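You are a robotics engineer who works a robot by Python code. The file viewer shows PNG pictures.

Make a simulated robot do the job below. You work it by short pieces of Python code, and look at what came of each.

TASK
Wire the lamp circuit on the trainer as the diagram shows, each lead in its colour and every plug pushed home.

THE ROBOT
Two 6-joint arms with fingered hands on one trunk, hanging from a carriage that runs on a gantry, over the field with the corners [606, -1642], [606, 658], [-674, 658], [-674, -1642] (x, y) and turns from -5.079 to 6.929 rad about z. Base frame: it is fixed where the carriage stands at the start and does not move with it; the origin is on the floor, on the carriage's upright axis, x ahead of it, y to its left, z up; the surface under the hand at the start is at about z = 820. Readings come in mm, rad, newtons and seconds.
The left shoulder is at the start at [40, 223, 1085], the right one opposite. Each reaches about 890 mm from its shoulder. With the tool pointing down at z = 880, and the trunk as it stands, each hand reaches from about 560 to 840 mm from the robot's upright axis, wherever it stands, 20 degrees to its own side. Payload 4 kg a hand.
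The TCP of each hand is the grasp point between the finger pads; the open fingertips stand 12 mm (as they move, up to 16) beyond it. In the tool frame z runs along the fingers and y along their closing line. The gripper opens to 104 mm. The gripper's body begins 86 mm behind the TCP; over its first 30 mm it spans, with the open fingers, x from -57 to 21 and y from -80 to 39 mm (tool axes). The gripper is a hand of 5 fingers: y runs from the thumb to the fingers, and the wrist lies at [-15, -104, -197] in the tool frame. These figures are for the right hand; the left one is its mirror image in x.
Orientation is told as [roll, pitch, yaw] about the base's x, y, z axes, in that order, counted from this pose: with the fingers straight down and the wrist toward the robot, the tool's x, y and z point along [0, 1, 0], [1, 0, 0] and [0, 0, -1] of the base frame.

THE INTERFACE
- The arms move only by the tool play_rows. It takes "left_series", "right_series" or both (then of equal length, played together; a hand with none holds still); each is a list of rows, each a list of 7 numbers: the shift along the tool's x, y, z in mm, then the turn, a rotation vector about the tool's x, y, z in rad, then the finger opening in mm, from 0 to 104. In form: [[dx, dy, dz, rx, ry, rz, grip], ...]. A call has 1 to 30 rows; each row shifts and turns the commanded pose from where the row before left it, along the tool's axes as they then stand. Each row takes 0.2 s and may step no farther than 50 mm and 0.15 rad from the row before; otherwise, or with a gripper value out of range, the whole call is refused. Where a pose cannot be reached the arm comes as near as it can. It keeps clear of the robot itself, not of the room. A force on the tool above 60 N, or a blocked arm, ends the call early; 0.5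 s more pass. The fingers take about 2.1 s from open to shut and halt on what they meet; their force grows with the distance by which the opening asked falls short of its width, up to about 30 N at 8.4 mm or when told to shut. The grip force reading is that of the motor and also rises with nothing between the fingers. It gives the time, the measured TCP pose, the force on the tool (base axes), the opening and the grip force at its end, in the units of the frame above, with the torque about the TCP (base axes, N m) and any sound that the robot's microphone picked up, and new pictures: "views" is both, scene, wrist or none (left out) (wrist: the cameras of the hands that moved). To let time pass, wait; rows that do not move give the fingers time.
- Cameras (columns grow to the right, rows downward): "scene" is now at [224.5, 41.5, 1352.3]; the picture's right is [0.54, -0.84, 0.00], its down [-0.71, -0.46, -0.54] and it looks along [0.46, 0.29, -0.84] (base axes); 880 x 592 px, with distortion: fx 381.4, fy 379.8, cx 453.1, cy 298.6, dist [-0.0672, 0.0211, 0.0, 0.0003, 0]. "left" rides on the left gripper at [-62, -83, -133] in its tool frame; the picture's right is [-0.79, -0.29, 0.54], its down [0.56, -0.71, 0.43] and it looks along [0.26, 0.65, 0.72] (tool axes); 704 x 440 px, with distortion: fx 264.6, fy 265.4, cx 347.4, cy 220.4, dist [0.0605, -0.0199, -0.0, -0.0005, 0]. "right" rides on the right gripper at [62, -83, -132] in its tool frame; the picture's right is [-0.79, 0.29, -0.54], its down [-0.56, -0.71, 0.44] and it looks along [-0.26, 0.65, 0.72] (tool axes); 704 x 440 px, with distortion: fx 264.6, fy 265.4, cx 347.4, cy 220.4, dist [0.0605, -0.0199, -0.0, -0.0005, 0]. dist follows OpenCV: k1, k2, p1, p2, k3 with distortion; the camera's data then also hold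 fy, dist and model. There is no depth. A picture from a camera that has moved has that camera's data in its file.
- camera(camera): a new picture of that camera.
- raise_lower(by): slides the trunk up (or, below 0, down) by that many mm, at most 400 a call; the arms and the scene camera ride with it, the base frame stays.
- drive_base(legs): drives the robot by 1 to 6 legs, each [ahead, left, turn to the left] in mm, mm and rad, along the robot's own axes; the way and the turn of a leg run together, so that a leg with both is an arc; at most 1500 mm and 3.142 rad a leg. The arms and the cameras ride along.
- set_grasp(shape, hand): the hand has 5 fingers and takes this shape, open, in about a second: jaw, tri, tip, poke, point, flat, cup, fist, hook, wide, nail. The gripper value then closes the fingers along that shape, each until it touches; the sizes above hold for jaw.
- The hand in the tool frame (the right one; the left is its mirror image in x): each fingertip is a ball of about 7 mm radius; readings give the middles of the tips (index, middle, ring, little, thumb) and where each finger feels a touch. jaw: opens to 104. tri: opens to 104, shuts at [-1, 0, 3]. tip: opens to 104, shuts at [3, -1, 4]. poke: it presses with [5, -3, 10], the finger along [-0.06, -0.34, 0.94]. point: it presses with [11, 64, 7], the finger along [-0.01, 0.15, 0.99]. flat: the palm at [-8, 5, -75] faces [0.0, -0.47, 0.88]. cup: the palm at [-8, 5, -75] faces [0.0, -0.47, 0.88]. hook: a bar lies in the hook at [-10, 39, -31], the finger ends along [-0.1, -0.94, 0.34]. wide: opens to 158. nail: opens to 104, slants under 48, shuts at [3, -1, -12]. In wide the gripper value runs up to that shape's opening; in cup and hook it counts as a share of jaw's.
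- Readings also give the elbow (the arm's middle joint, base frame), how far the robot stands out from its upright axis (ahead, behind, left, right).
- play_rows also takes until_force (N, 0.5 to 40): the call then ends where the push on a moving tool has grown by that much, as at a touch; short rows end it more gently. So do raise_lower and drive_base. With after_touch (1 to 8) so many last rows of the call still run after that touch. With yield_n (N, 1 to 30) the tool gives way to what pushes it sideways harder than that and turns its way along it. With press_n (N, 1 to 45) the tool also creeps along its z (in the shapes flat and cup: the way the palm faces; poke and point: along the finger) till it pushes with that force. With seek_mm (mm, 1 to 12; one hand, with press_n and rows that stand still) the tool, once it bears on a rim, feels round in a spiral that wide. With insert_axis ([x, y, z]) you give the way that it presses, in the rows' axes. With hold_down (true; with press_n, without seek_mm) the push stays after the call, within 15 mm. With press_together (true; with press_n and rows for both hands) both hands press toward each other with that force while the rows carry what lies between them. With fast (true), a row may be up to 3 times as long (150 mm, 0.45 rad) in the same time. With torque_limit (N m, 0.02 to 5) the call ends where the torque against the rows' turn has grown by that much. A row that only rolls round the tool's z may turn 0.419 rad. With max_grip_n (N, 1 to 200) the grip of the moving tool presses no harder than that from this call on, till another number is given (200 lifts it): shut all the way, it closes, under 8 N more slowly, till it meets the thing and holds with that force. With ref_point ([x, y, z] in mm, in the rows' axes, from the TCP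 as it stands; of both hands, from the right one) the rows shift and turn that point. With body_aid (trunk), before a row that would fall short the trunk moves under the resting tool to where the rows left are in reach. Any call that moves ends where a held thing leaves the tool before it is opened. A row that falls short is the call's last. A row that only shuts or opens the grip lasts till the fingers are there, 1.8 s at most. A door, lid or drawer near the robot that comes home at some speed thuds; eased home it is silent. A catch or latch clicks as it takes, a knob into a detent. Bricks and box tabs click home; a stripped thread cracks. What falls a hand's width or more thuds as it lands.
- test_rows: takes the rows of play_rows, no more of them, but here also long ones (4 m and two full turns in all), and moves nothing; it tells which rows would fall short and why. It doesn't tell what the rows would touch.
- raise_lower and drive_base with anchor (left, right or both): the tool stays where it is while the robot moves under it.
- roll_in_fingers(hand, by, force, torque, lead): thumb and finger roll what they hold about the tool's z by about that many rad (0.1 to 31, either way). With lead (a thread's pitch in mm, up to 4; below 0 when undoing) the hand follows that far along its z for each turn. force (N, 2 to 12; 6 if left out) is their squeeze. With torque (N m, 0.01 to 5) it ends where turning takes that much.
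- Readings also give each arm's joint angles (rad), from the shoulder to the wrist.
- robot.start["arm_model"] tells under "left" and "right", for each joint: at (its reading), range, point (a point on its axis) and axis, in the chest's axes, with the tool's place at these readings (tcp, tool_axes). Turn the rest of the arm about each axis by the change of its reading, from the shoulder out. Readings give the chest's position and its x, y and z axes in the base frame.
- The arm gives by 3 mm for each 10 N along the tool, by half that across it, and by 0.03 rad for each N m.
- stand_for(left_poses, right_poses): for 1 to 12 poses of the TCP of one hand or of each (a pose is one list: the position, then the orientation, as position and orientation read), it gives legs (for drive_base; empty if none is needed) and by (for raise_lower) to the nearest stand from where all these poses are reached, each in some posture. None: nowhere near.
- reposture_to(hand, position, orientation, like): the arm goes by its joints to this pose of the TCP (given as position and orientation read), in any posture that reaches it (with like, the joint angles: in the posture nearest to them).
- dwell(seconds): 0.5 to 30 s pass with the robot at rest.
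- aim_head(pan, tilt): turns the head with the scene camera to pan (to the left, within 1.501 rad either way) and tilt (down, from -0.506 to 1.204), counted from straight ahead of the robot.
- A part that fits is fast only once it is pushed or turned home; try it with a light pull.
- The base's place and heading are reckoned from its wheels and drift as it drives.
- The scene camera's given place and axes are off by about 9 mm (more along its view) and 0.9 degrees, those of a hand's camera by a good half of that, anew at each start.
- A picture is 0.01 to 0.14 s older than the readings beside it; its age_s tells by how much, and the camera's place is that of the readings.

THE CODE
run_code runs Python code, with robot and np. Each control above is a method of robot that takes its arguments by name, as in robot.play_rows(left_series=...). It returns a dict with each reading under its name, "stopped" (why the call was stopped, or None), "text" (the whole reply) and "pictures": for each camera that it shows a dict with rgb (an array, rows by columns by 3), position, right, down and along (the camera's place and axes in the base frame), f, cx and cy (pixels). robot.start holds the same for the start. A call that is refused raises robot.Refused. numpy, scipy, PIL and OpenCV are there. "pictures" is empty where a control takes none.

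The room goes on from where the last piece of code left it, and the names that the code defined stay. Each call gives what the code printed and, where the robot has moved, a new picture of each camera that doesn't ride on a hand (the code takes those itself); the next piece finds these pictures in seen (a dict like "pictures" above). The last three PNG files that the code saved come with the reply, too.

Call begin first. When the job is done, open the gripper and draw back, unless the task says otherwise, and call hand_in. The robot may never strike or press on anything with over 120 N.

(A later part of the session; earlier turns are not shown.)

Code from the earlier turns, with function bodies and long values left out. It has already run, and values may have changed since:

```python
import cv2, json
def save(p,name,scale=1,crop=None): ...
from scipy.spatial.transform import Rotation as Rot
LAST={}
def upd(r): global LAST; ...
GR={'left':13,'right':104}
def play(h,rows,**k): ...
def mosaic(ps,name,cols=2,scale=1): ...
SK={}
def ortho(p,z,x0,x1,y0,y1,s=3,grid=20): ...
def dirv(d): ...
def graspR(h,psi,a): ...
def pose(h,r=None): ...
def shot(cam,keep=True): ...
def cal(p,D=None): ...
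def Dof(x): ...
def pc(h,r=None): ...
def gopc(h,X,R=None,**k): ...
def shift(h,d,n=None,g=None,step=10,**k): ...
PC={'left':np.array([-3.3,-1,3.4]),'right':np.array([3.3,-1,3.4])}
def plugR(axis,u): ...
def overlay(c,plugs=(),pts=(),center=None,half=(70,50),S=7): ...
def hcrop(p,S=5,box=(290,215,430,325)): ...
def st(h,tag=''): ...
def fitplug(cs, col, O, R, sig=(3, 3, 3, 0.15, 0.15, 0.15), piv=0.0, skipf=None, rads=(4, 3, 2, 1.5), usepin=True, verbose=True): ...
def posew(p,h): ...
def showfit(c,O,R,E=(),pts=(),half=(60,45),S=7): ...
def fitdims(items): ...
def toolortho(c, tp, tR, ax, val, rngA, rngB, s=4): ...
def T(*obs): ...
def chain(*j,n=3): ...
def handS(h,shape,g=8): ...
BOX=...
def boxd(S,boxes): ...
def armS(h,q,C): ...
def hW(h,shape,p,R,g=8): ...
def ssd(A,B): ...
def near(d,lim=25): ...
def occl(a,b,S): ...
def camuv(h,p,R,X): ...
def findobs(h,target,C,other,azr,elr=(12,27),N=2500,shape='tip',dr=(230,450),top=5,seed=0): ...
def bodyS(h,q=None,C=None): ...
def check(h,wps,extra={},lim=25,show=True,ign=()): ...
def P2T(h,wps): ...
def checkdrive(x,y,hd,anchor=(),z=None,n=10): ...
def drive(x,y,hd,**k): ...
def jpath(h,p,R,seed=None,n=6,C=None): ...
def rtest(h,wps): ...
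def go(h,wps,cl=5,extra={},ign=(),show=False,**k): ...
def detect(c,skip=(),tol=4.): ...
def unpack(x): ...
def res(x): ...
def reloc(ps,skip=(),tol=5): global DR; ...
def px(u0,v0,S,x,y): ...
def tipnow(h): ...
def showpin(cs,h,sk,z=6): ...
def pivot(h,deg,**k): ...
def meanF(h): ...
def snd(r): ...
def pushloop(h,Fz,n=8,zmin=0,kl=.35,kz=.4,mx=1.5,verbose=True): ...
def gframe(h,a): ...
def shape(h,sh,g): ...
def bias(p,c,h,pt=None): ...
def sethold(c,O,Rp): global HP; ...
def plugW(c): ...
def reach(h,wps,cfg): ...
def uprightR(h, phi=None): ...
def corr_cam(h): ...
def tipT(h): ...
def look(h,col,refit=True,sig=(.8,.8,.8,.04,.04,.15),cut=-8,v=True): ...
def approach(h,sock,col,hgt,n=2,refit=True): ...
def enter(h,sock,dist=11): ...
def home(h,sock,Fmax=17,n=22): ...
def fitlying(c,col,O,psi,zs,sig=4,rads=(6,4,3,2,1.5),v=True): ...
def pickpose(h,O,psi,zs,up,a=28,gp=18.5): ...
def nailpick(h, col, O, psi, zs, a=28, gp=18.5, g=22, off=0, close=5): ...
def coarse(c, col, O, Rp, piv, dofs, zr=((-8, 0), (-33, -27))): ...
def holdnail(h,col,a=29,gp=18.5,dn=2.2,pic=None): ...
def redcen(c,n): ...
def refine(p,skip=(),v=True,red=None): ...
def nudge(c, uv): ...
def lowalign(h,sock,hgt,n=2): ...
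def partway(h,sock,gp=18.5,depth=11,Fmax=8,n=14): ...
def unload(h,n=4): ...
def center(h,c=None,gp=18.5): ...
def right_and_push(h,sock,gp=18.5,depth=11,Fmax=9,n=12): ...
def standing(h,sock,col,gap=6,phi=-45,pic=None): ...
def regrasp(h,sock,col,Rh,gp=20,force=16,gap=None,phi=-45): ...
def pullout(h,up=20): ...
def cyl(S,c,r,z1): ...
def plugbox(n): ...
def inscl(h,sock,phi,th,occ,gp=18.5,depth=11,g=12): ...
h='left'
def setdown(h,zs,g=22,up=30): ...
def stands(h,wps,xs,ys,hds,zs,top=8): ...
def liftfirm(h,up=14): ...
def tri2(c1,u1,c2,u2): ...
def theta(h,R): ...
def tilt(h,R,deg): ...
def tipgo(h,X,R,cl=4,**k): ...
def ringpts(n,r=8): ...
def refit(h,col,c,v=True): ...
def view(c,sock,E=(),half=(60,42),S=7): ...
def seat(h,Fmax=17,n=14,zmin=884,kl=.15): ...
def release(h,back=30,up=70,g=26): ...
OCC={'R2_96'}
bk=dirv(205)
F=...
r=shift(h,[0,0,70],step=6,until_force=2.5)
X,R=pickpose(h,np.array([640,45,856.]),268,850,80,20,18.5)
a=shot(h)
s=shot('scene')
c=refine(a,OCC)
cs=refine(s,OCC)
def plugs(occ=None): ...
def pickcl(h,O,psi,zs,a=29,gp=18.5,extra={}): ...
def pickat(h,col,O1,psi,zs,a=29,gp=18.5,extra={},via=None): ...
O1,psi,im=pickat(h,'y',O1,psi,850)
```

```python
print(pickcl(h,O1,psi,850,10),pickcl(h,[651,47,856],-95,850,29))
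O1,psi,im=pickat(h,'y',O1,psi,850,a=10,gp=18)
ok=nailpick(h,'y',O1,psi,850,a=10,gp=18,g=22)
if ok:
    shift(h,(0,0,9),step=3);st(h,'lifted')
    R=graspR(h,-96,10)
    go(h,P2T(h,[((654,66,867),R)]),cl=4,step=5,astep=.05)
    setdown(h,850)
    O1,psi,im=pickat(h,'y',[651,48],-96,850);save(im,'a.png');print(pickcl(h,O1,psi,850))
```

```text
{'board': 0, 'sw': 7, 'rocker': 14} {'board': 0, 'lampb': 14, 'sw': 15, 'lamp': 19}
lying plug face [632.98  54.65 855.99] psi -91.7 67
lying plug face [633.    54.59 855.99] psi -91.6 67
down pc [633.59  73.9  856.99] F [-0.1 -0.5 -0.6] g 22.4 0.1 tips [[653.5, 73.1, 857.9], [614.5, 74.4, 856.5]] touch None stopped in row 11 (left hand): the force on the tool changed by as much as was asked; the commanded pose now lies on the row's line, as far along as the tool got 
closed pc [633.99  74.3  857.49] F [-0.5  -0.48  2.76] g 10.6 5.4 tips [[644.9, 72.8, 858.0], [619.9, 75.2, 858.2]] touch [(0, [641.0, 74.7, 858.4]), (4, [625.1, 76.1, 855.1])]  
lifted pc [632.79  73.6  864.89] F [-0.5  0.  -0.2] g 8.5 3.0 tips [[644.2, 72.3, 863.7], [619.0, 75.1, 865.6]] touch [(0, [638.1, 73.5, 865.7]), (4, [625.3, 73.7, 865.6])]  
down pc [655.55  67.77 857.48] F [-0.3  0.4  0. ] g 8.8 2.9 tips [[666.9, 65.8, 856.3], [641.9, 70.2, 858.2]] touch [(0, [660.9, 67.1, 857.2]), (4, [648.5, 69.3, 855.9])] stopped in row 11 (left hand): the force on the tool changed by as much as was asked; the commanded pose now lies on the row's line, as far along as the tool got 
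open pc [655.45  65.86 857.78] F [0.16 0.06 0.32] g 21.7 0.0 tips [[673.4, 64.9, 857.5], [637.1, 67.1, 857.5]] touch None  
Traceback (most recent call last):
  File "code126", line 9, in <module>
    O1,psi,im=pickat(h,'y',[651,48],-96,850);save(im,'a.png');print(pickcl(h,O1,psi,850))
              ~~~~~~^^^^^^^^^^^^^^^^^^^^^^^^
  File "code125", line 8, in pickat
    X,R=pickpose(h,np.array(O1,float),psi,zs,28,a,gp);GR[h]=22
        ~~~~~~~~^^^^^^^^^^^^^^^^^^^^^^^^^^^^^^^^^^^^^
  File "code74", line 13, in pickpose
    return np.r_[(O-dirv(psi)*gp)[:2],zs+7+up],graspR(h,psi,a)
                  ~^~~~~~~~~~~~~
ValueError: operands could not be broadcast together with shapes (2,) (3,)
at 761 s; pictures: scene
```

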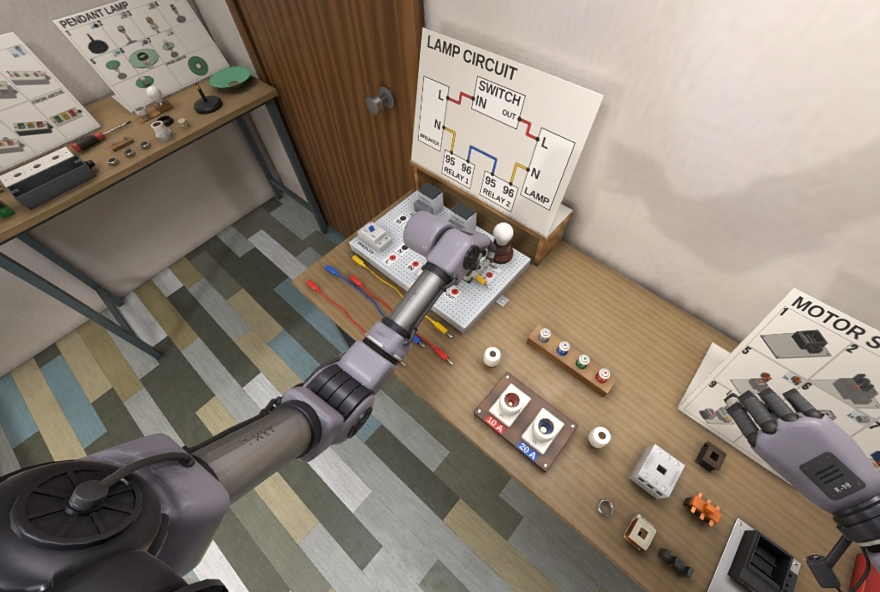

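```python
O1,psi,im=pickat(h,'y',[651,48,856],-96,850);cl=pickcl(h,O1,psi,850);print(cl)
assert min(v for k,v in cl.items() if k!='board')>5
ok=nailpick(h,'y',O1,psi,850,a=29,gp=18.5,g=22)
if ok: liftfirm(h)
upd(robot.dwell(seconds=.5));a=shot(h)
c,O,Rp,E=holdnail(h,'y',29,18.5,pic=a)
save(np.hstack([im,showfit(c,O,Rp,E)]),'a.png');print(O,Rp[:,2]);save(a,'b.png',1.5)
```

```text
lying plug face [652.48  45.24 855.97] psi -97.7 64
{'board': 0, 'lampb': 12, 'lamp': 17, 'sw': 20}
lying plug face [652.46  45.31 856.  ] psi -97.8 64
down pc [655.37  62.68 858.66] F [ 0.3 -0.4  0.5] g 22.3 0.1 tips [[673.3, 61.0, 858.1], [637.1, 64.6, 858.6]] touch None stopped in row 8 (left hand): the force on the tool changed by as much as was asked; the commanded pose now lies on the row's line, as far along as the tool got 
closed pc [654.87  62.48 857.96] F [-1.   -0.2   2.86] g 10.7 5.5 tips [[665.2, 60.4, 858.2], [641.6, 64.6, 859.0]] touch [(0, [661.6, 61.5, 858.9]), (4, [646.4, 64.6, 855.0])]  
lifted pc [653.77  61.96 872.47] F [-0.5 -0.3  0.1] g 8.7 2.7 tips [[664.1, 59.9, 872.7], [639.3, 63.9, 872.3]] touch [(0, [659.4, 60.0, 871.5]), (4, [645.5, 64.1, 872.3])]  
firm pc [654.07  61.48 872.06] F [-0.2  -0.13  0.09] g 6.9 13.5 tips [[663.5, 59.0, 873.0], [641.9, 64.2, 872.3]] touch [(0, [659.9, 60.9, 871.3]), (4, [646.9, 63.5, 871.5])]  
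fit d [-0.33  0.04  0.65] [-0.11  0.21 10.51] sd [0.13 0.17 0.11] [0.68 0.37 2.03] n [96] med 0.17
[650.27  46.24 869.94] [-0.24 -0.97  0.  ]
at 774 s; pictures: scene, a.png, b.png
```

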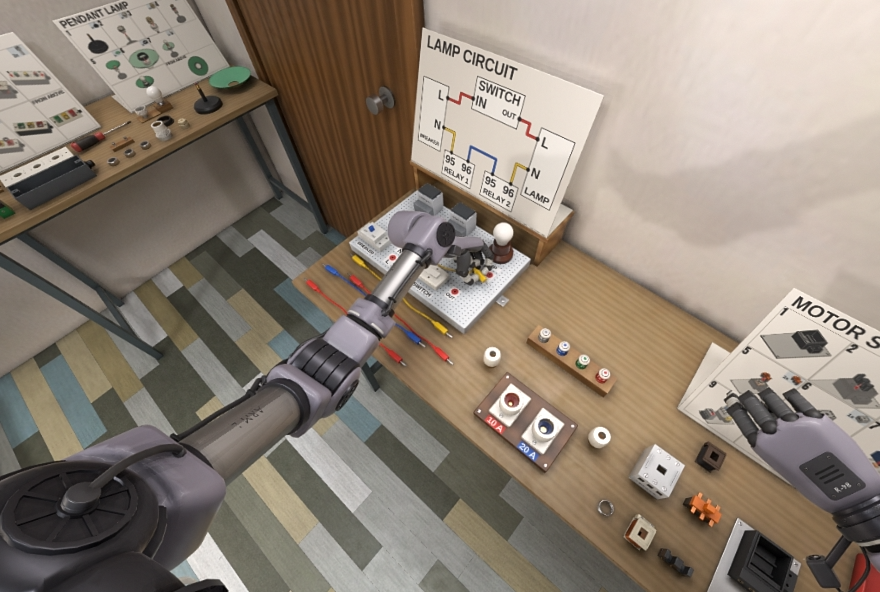

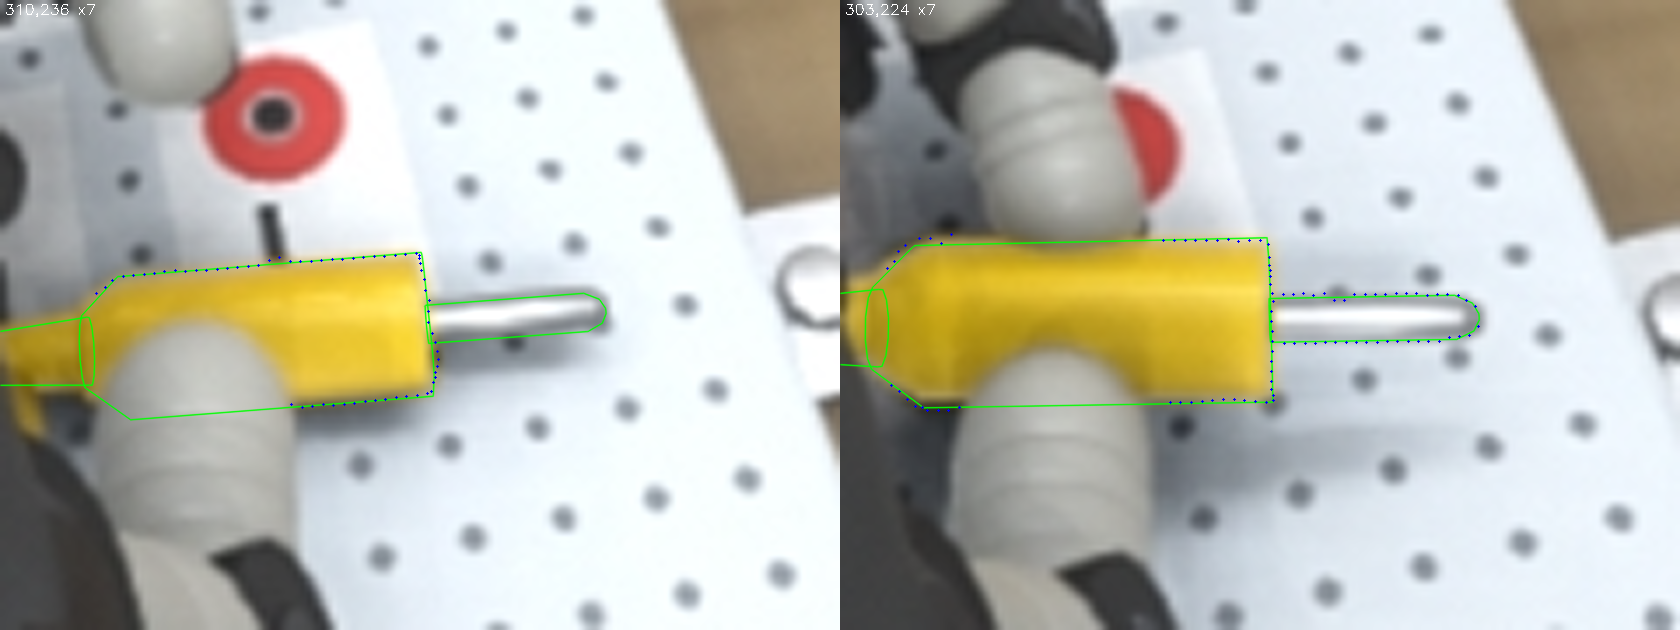

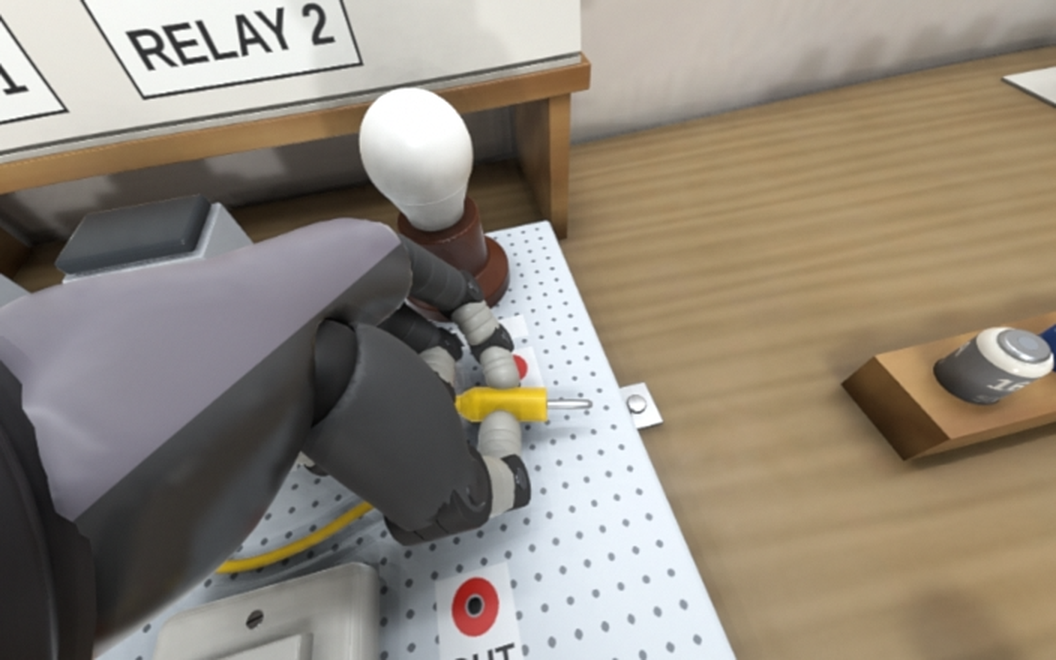

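```python
R0_=pose(h)[1];Ru=tilt(h,uprightR(h,-50),5)
w=[((655,70,920),R0_),((665,70,965),Ru)]
go(h,P2T(h,w),cl=5,show=True,step=12,astep=.07,extra=plugs())
upd(robot.dwell(seconds=.5));a0=shot(h)
r=shift(h,(12,-30,20),step=4,until_force=1.5);st(h,str(snd(r)))
upd(robot.dwell(seconds=.5));a=shot(h);s=shot('scene')
mosaic([a0,a],'a.png',2,1.3);save(s,'s.png',4,(330,140,580,340))
```

```text
ok  m0.73 e0.000 sv0.40 [ 0.6  0.3  1.3  0.7 -1.3  0.1] {'lamp': 21}
ok  m0.55 e0.000 sv0.35 [ 0.3  0.2  1.7  0.2 -0.6 -1. ] {'lamp': 21}
[] pc [677.9   38.43 986.25] F [-0.2  0.4  0.6] g 6.9 13.5 tips [[683.4, 30.3, 986.1], [669.3, 48.7, 987.3]] touch [(0, [682.4, 33.8, 987.0]), (4, [674.6, 44.0, 987.8])]
at 784 s; pictures: scene, a.png, s.png
```

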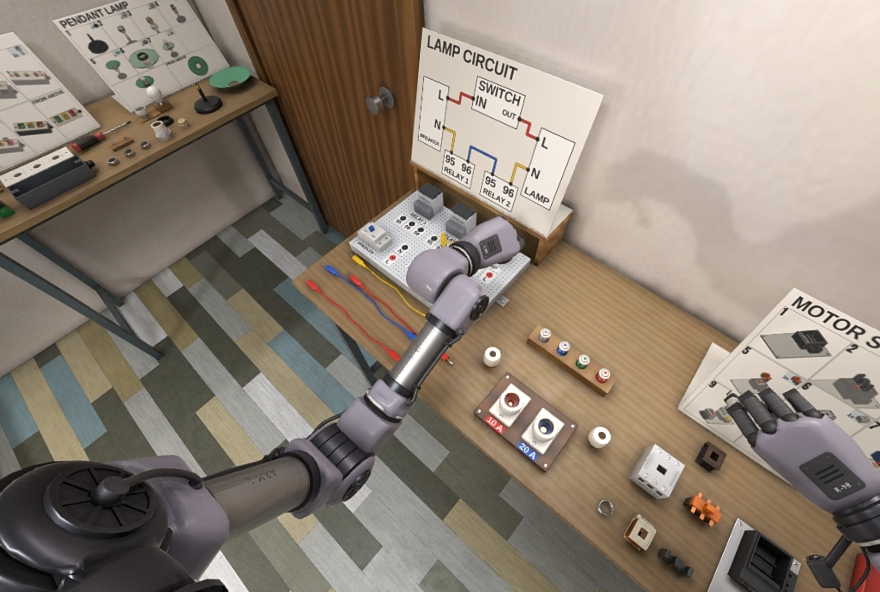

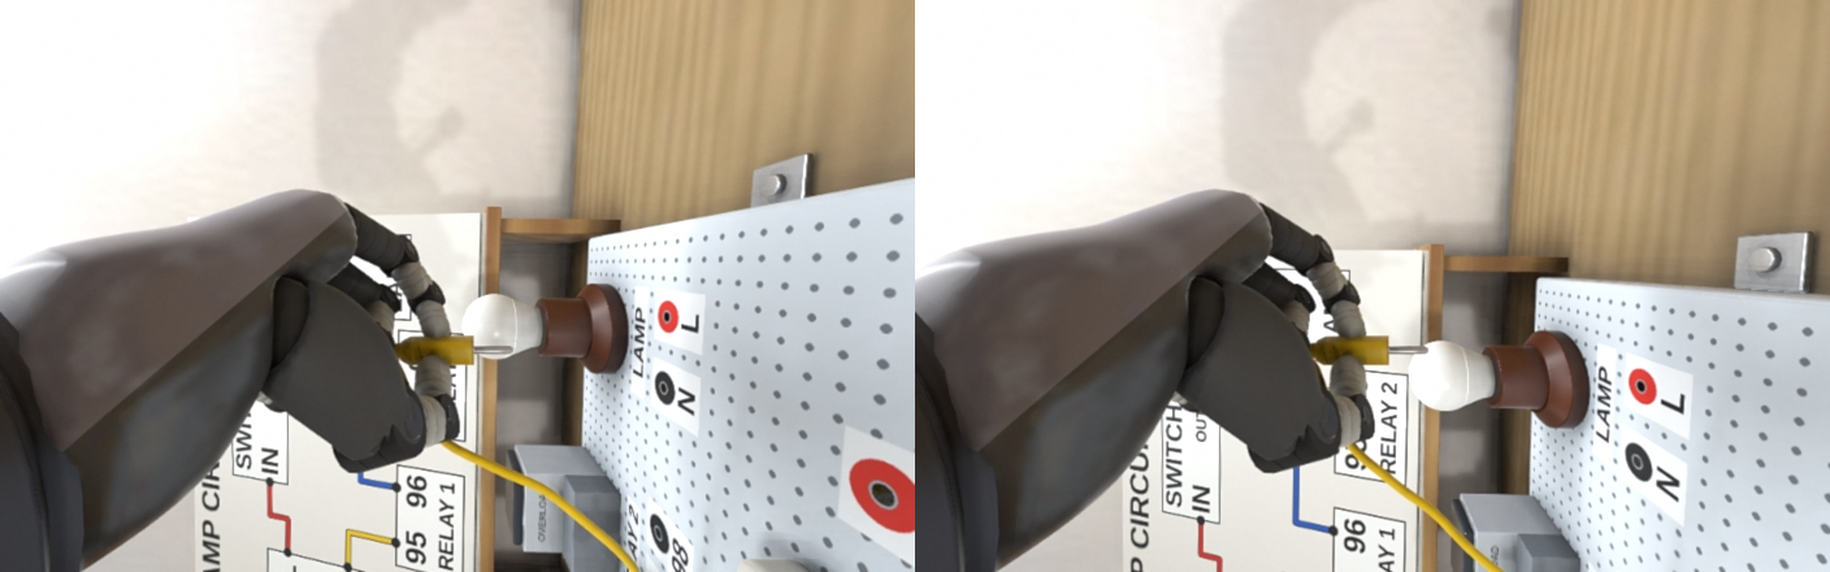

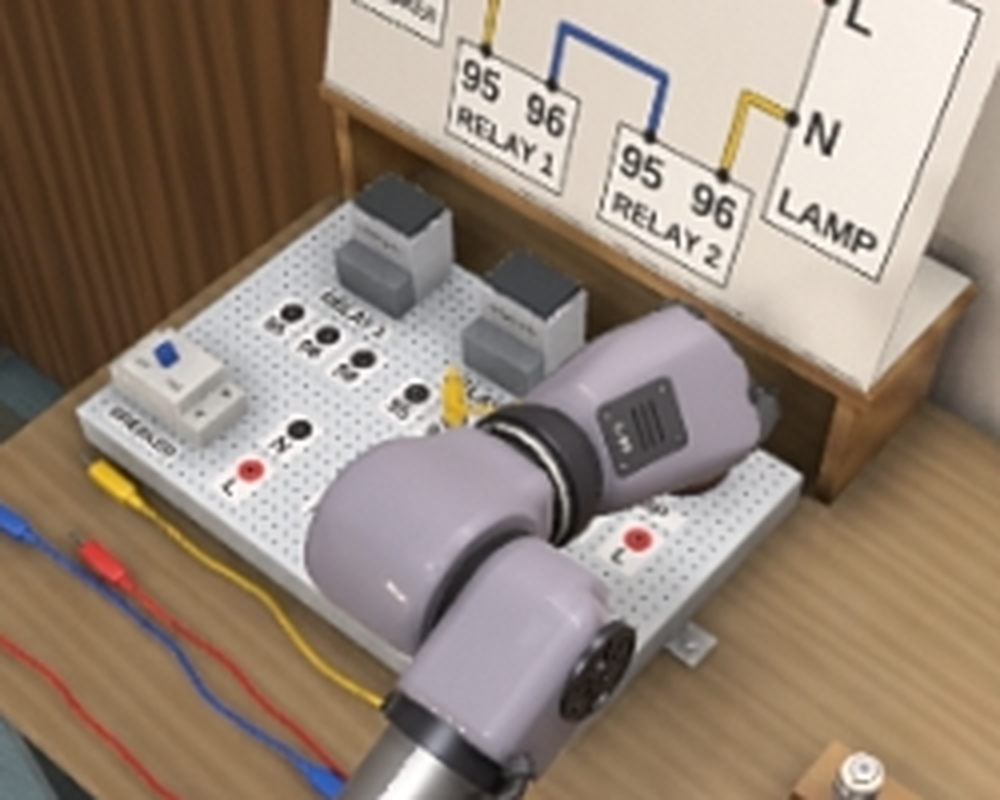

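```python
sock='LN'
def hover(h,sock,col,phi,dt=2,pre=None):
    Rv=tilt(h,uprightR(h,phi),dt);ex=plugs()
    w=[(SK[sock]+d-Rv@tipT(h),Rv) for d in ([np.array(pre,float)] if pre is not None else [])+[np.array([0,0,22.])]]
    go(h,w,cl=4,step=8,astep=.06,show=True,extra=ex)
    upd(robot.dwell(seconds=.5));a=shot(h);c=refine(a,OCC);O0,Rp0=plugW(c);t0=O0+Rp0[:,2]*17.8
    O,Rp,E=refit(h,col,c);t=O+Rp[:,2]*17.8;print('tip-socket',t-SK[sock],'refit moved',t-t0,'axis',Rp[:,2],'theta %.1f'%theta(h,pose(h)[1]))
    save(np.hstack([showfit(c,O,Rp,E,ringpts(sock),(70,45)),cv2.resize(np.asarray(a['rgb']),(1008,630))]),'a.png');return c
c=hover(h,sock,'y',-60,pre=(-5,-10,55))
```

```text
ok  m0.53 e0.000 sv0.27 [ 0.3  0.3  1.6  0.7 -0.5 -1.4] {}
ok  m0.68 e0.000 sv0.23 [ 0.3  0.3  1.5  0.8 -0.5 -1.5] {}
left 3 sockets; shift [-0.24  0.93 -0.07] [-0.4 -0.4  0.4] err 0.01
fit d [ 0.19 -0.08  0.14] [ 1.51  0.92 -1.41] sd [0.17 0.32 0.23] [2.17 0.69 2.31] n [93] med 0.14
tip-socket [ 1.72 -0.91 21.52] refit moved [ 1.22 -0.38 -0.15] axis [-0.   -0.03 -1.  ] theta 30.7
at 787 s; pictures: scene, a.png
```

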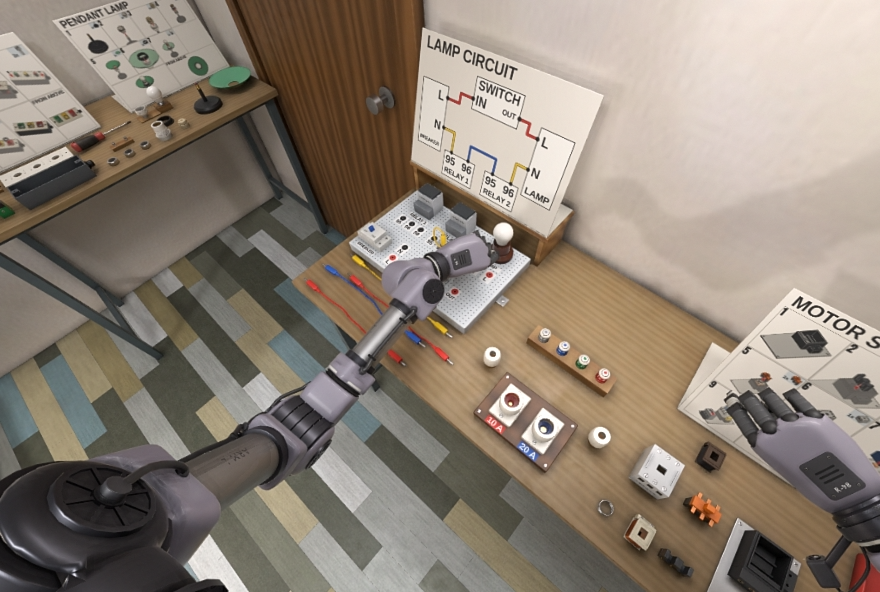

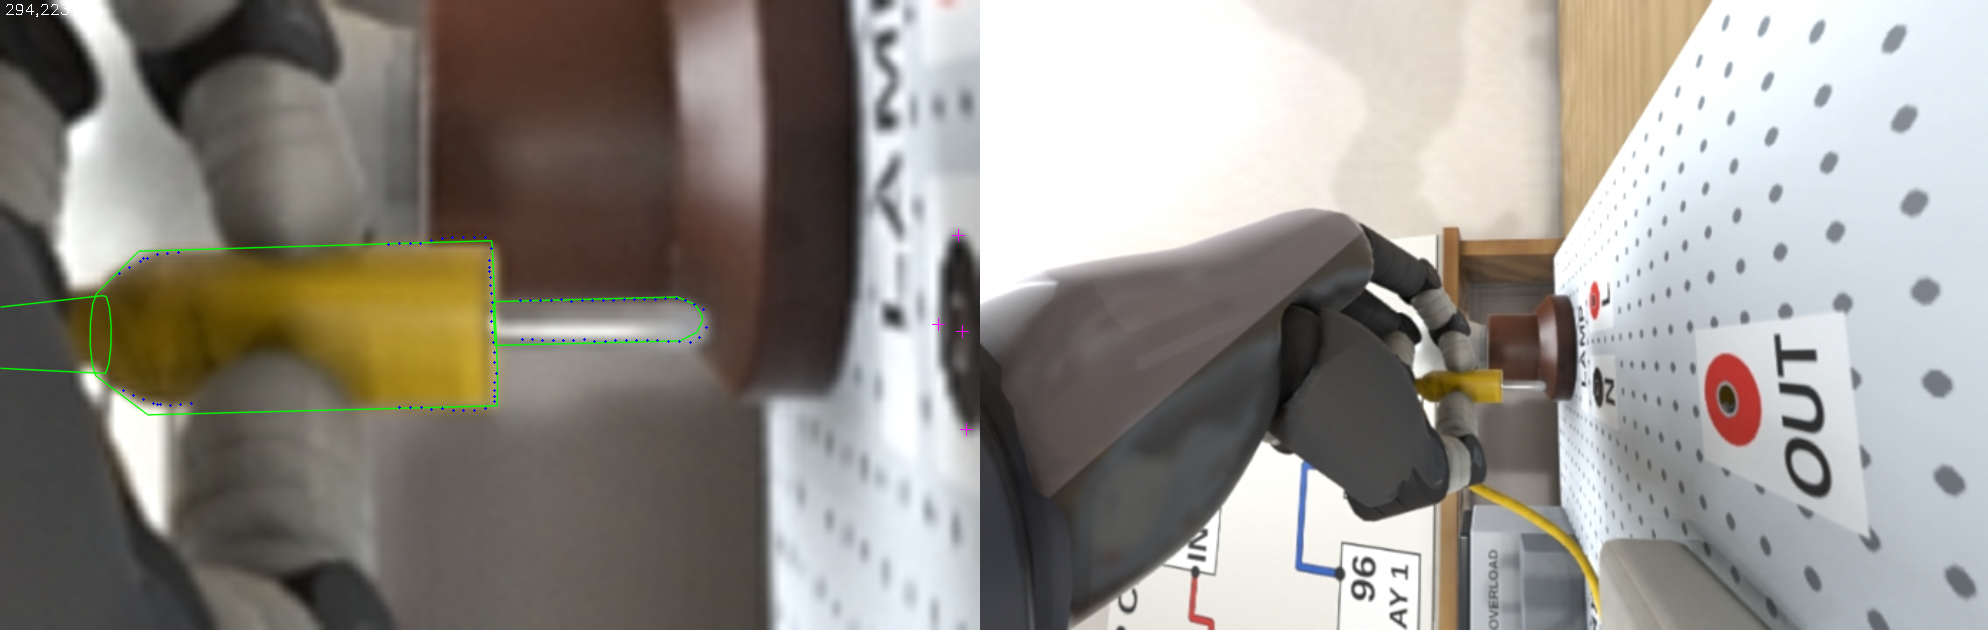

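```python
O,Rp=plugW(c);Rn=Rot.align_vectors([Rp[:,2]*36-[.7,0,0]],[Rp[:,2]])[0].as_matrix()@Rp;sethold(c,O-Rp[:,2]*18+Rn[:,2]*18,Rn)
def feelin(h,sock,off=(0,0)):
    c,O,Rp=lowalign(h,sock,12,n=1) if center(h)[2]>SK[sock][2]+36+14 else (None,)*3
    S0=SK[sock].copy()
    for i in range(4):
        a=shot(h);c=refine(a,OCC,v=False,red=sock if sock in('L','IN','OUT','LL') else None);O,Rp=plugW(c);t=O+Rp[:,2]*17.8;d=S0+[off[0],off[1],4]-t;print('tip-socket',t-S0)
        if i==3 or (np.linalg.norm(d[:2])<.65 and abs(d[2])<1.6):break
        shift(h,d*[.85,.85,.85],step=3);upd(robot.dwell(seconds=.5))
    v1=view(c,sock)
    r=shift(h,(0,0,-(t[2]-S0[2]+6.5)),step=.8,until_force=2.5);st(h)
    a=shot(h);c=refine(a,OCC|{sock},v=False);O,Rp=plugW(c);dz=(O+Rp[:,2]*17.8-S0);print('after: tip-socket',dz)
    save(np.hstack([v1,view(c,sock)]),'a.png');return dz[2]
dz=feelin(h,sock)
```

```text
tip-socket [ 1.18 -0.87 21.47]
tip-socket [ 0.14 -0.58 11.54]
tip-socket [ 0.14 -0.58 11.54]
tip-socket [-1.32 -0.6   5.68]
tip-socket [1.45 0.29 3.92]
tip-socket [ 0.89 -0.58  4.07]
 pc [679.87  89.6  880.27] F [ 0.8 -0.9  1.5] g 5.7 13.5 tips [[684.0, 80.7, 880.2], [674.7, 101.3, 881.2]] touch [(0, [682.8, 84.3, 880.6]), (4, [679.3, 97.1, 878.9])]  
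after: tip-socket [ 0.84 -1.17 -4.53]
at 796 s; pictures: scene, a.png
```

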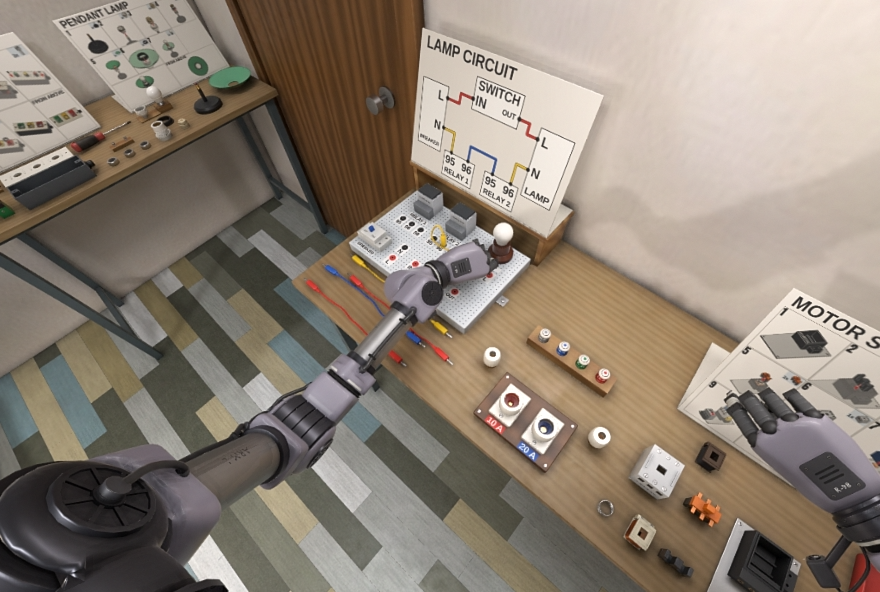

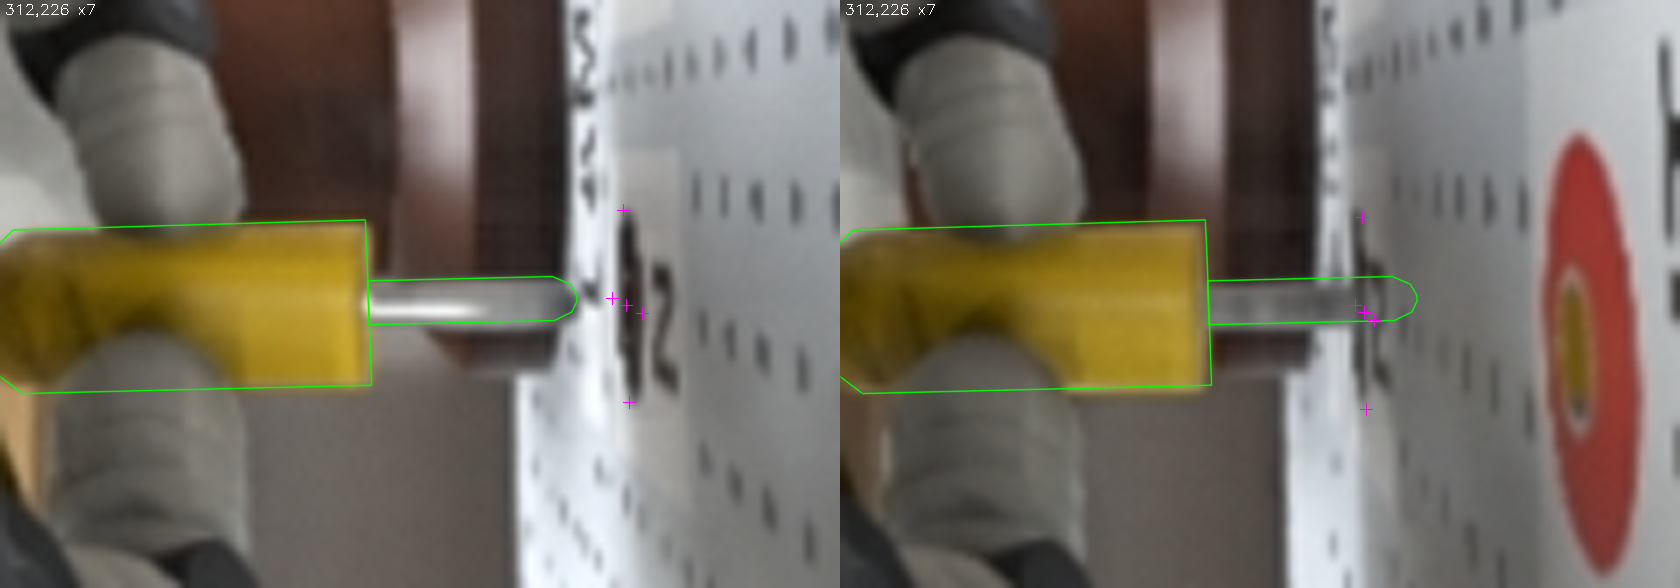

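```python
def toshoulder(h,sock,th=50,gap=6.5,gp=17.5):
    print('unload',unload(h))
    play(h,[[0,0,0,0,0,0,0]]*2,max_grip_n=8)
    play(h,[[0,0,0,0,0,0,19]]*4);st(h,'open')
    R0_=pose(h)[1];u=R0_@gframe(h,0)[0];u[2]=0;u/=np.linalg.norm(u)
    X=SK[sock]+u*1.8+[0,0,gap+34+9]
    gopc(h,X,tilt(h,R0_,5),step=4)
    R=tilt(h,R0_,th-theta(h,R0_));u2=R@gframe(h,0)[0];R=Rot.align_vectors([u],[u2])[0].as_matrix()@R
    go(h,P2T(h,[(X,R)]),cl=3,astep=.06,extra=plugs(OCC-{sock}));upd(robot.dwell(seconds=.5))
    for i in range(2):
        a=shot(h);c=refine(a,OCC|{sock},v=False);b=bias(a,c,h);d=X-(pc(h)+b);print(' off',d,'bias',b)
        if np.linalg.norm(d[:2])<.9:break
        shift(h,d*.85);upd(robot.dwell(seconds=.5))
    Os=SK[sock]+[0,0,gap];Rs=plugR((0,0,-1),u)
    return overlay(c,[(Os,Rs)],ringpts(sock),Os+[0,0,20],(65,45),7),X-b
e=right_and_push(h,sock,gp=17.5,depth=12,Fmax=9);print(e);st(h)
assert e<3
im,XS=toshoulder(h,sock);save(im,'a.png')
```

```text
[ 2.19 -0.11 29.27] [ 0.8 -2.8  4. ] 
   [ 0.58 -0.43 27.24] [ 2.5 -2.5  4.3] 
   [ 0.68  0.88 26.15] [ 2.3 -2.6  5.5] 
   [ 1.08 -1.63 23.43] [ 1.5 -3.4  5.7] 
0.13158353251731114
 pc [681.24  88.02 873.8 ] F [ 1.48 -3.37  5.66] g 2.8 30.8 tips [[684.9, 80.2, 874.9], [677.0, 100.2, 877.5]] touch [(0, [684.2, 85.3, 874.1]), (4, [682.4, 97.3, 876.2])]  
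unload [-2.62 -2.74  1.26]
open pc [680.74  86.96 876.17] F [-0.6   0.22  0.03] g 20.2 0.0 tips [[689.4, 72.4, 878.2], [672.6, 101.9, 873.8]] touch None  
 off [-0.71  1.21  0.8 ] bias [ 0.53 -0.4  -0.64]
 off [ 0.85 -2.74  0.64] bias [ 0.37  0.86 -1.08]
at 815 s; pictures: scene, a.png
```

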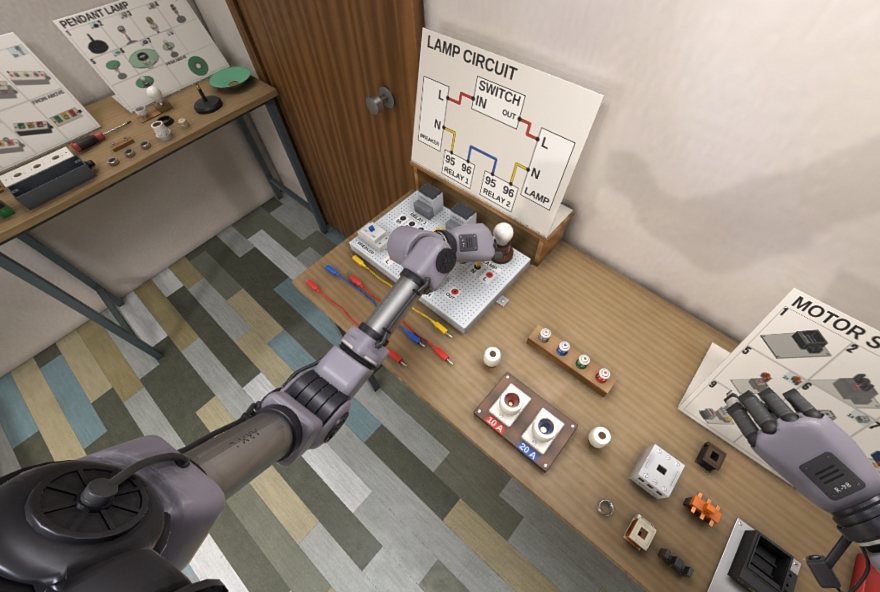

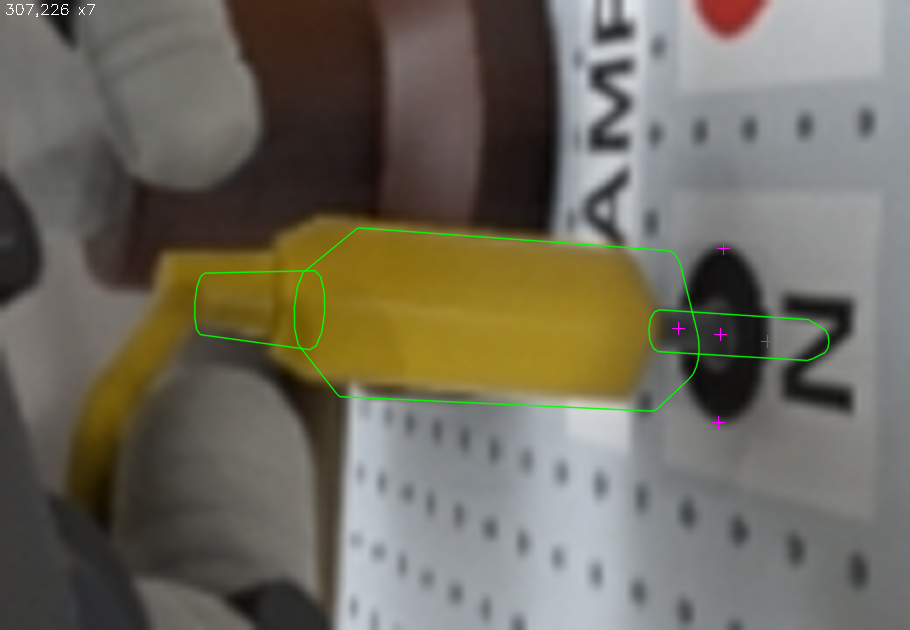

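```python
def standfit(h,sock,col,phi,gap=7):
    a=shot(h);c=refine(a,OCC|{sock},v=False)
    O,Rp=coarse(c,col,SK[sock]+[0,0,gap],plugR((0,0,-1),dirv(phi)),gap,[(2,np.arange(-7,7.1,.5)),(4,np.radians([-3,0,3])),(5,np.radians([-25,0,25]))],zr=((-24,0),))
    g=O[2]-SK[sock][2]
    O,Rp,Es=fitplug([c],col,O,Rp,sig=(.2,.2,2,.02,.03,.3),piv=g+3,usepin=False,skipf=lambda X,k:X[2]<-30,rads=(2.5,2,1.5),verbose=False)
    print('standing: face-socket',O-SK[sock],'axis',Rp[:,2],'n',len(Es[0]))
    return a,c,O,Rp,Es[0]
def uh(h):
    u=pose(h)[1]@gframe(h,0)[0];u[2]=0;return u/np.linalg.norm(u)
def overtop(h,sock,col,up=9.5):
    u=uh(h);phi=np.degrees(np.arctan2(u[1],u[0]))
    for i in range(3):
        upd(robot.dwell(seconds=.5));a,c,O,Rp,E=standfit(h,sock,col,phi);b=bias(a,c,h)
        X=O-Rp[:,2]*(34+up)+u*1.8;d=X-(pc(h)+b);print(' off',d,'bias',b)
        if i==2 or (np.linalg.norm(d[:2])<1 and abs(d[2])<1.5):break
        shift(h,d*.8,step=2)
    return overlay(c,[(O,Rp)],ringpts(sock),O+[0,0,20],(65,45),7),X-b,O[2]-SK[sock][2]
im,XS,gap=overtop(h,sock,'y')
play(h,[[0,0,0,0,0,0,4]]*4,max_grip_n=30);upd(robot.dwell(seconds=.5));st(h,'narrow')
a=shot(h);c=refine(a,OCC|{sock},v=False)
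save(np.hstack([im,overlay(c,[],ringpts(sock),SK[sock]+[0,0,30],(65,45),7)]),'a.png')
```

```text
standing: face-socket [ 0.33 -1.01 10.43] axis [ 0.01  0.02 -1.  ] n 82
 off [ 1.01 -0.01  3.82] bias [ 0.38 -0.03 -1.43]
standing: face-socket [ 0.38 -0.82 10.36] axis [-0.01  0.03 -1.  ] n 83
 off [-0.02 -2.29  1.84] bias [ 0.73  0.65 -1.04]
standing: face-socket [ 0.12 -0.47 10.5 ] axis [-0.02  0.05 -1.  ] n 82
 off [ 1.97 -0.68 -1.65] bias [-0.65 -0.06 -0.24]
narrow pc [682.85  87.33 905.64] F [-0.46  0.28  0.49] g 0.9 1.0 tips [[686.5, 80.6, 905.4], [678.7, 94.9, 906.6]] touch None
at 820 s; pictures: scene, a.png
```

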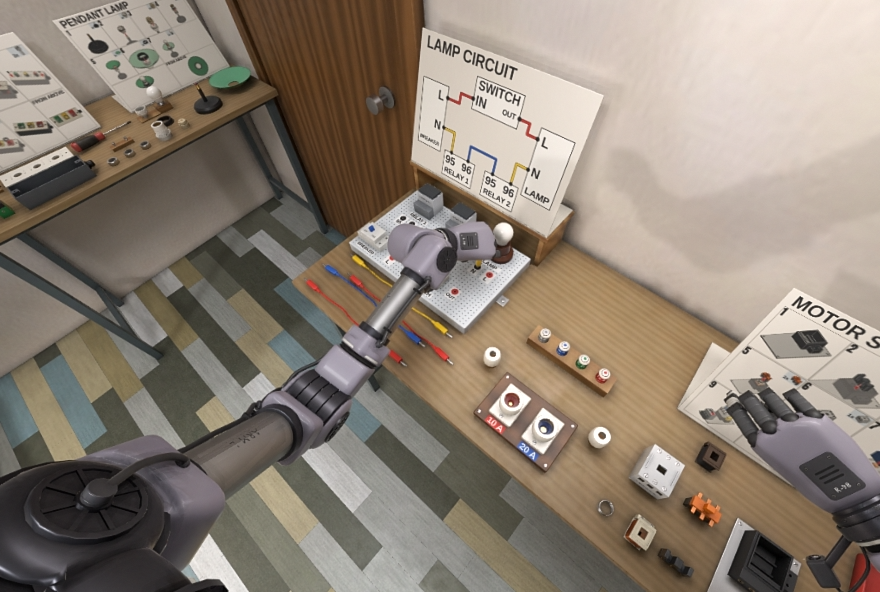

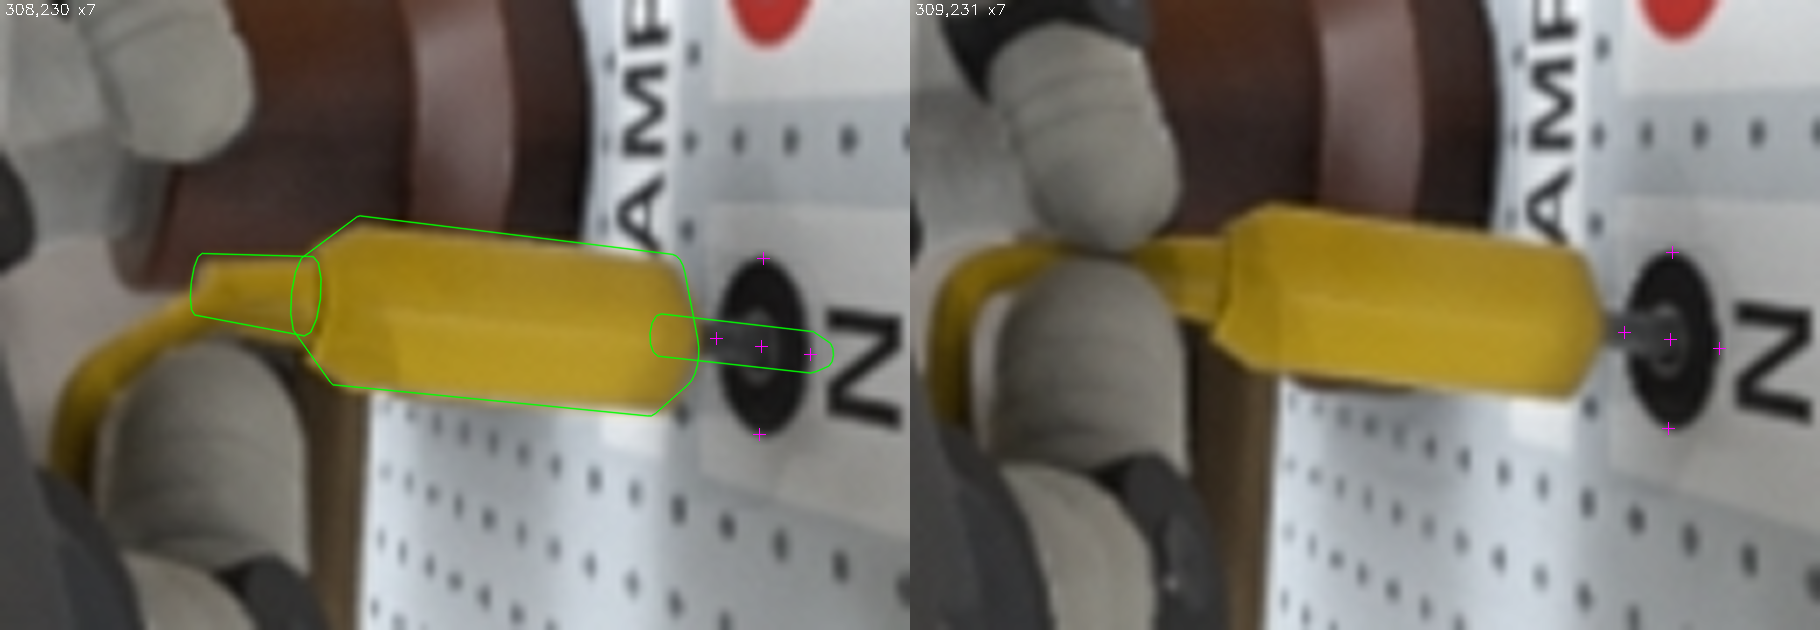

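```python
def press(h,sock,gap,Fmax=24,g=6):
    X=SK[sock]+uh(h)*1.8;d=X-pc(h);d[2]=0
    shift(h,d*.8+[0,0,-1],g=g,n=4);upd(robot.dwell(seconds=.5));st(h,'set')
    zend=SK[sock][2]+34+5-7
    heard=[]
    r=shift(h,np.r_[(X-pc(h))[:2]*.6,zend-pc(h)[2]],step=.8,until_force=Fmax);heard+=snd(r);st(h,'pushed '+str(heard))
    F=meanF(h);heard+=snd(LAST);st(h,'rest '+str(heard))
    return heard
heard=press(h,sock,gap)
a=shot(h);c=refine(a,OCC|{sock},v=False)
save(overlay(c,[(SK[sock],plugR((0,0,-1),uh(h)))],ringpts(sock),SK[sock]+[0,0,25],(65,45),7),'a.png')
```

```text
set pc [680.46  88.81 904.24] F [-0.2   0.43  0.  ] g 6.0 0.0 tips [[685.4, 79.7, 902.8], [675.1, 98.2, 904.5]] touch None  
pushed [] pc [681.15  87.81 885.02] F [-4.2  1.   5.6] g 8.0 8.3 tips [[686.1, 78.7, 883.6], [676.0, 99.4, 885.8]] touch [(0, [687.9, 84.8, 883.3]), (4, [682.7, 95.4, 882.1])]  
rest [] pc [681.15  87.71 884.72] F [-3.62  1.15  4.36] g 7.6 6.6 tips [[684.2, 78.2, 885.0], [677.3, 99.1, 886.3]] touch [(0, [687.4, 84.6, 884.1]), (4, [682.1, 95.6, 881.8])]
at 829 s; pictures: scene, a.png
```

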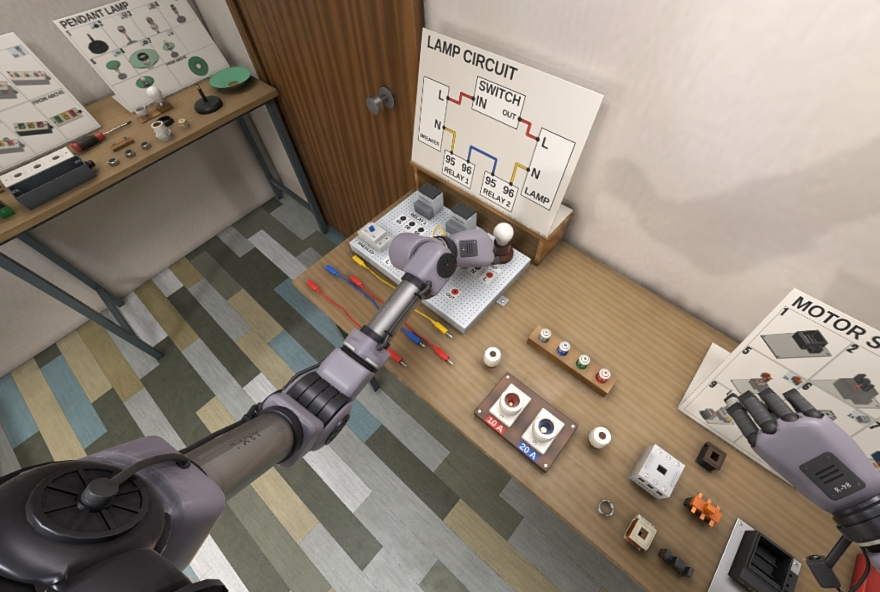

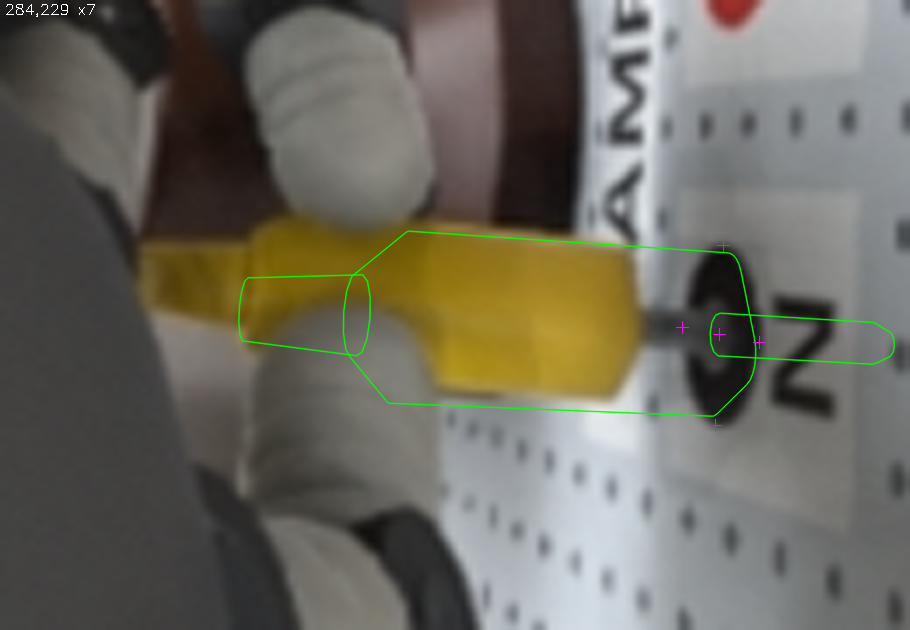

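```python
play(h,[[0,0,0,0,0,0,0]]*4,max_grip_n=30);upd(robot.dwell(seconds=.5));st(h,'closed')
def bodypush(h,sock,Fmax=12,n=10,zmin=868):
    X=SK[sock]+uh(h)*1.8;F=meanF(h);top=0;heard=[]
    for i in range(n):
        e=(X-pc(h))[:2];d=np.r_[np.clip(.5*e+.1*F[:2],-1.5,1.5),-np.clip(.45*(Fmax+1-F[2]),0,2)]
        r=shift(h,d,n=2);s_=snd(r);F=meanF(h);s_+=snd(LAST);heard+=s_
        print('  ',(pc(h)-X).round(1),F.round(1),LAST[h+'_grip_width'],LAST[h+'_finger_force'],s_ or '')
        top+=F[2]>Fmax-2
        if r['stopped'] or top>=3 or pc(h)[2]<zmin or heard:break
    return heard
heard=bodypush(h,sock,12,8)
a=shot(h);c=refine(a,OCC|{sock},v=False)
save(overlay(c,[(SK[sock],plugR((0,0,-1),uh(h)))],ringpts(sock),SK[sock]+[0,0,25],(65,45),7),'a.png')
```

```text
closed pc [680.86  87.6  884.63] F [-3.87  1.28  4.34] g 6.4 30.6 tips [[684.3, 78.5, 884.7], [677.0, 99.0, 886.2]] touch [(0, [689.0, 85.1, 882.7]), (4, [681.6, 95.3, 879.1])]  
   [-1.2 -1.5 34.2] [-4.4  0.1  6.8] 6.2 30.1 
   [-1.7 -0.7 33.1] [-7.2 -0.2  9.3] 7.1 30.4 
   [-1.6 -0.6 33. ] [-7.5 -0.4 10.7] 7.1 29.6 
   [-1.5 -0.1 32.8] [-8.7 -1.3 12.7] 7.3 30.2 
   [-1.4 -0.2 32.7] [-9.6 -0.7 14.7] 7.4 30.6
at 837 s; pictures: scene, a.png
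```

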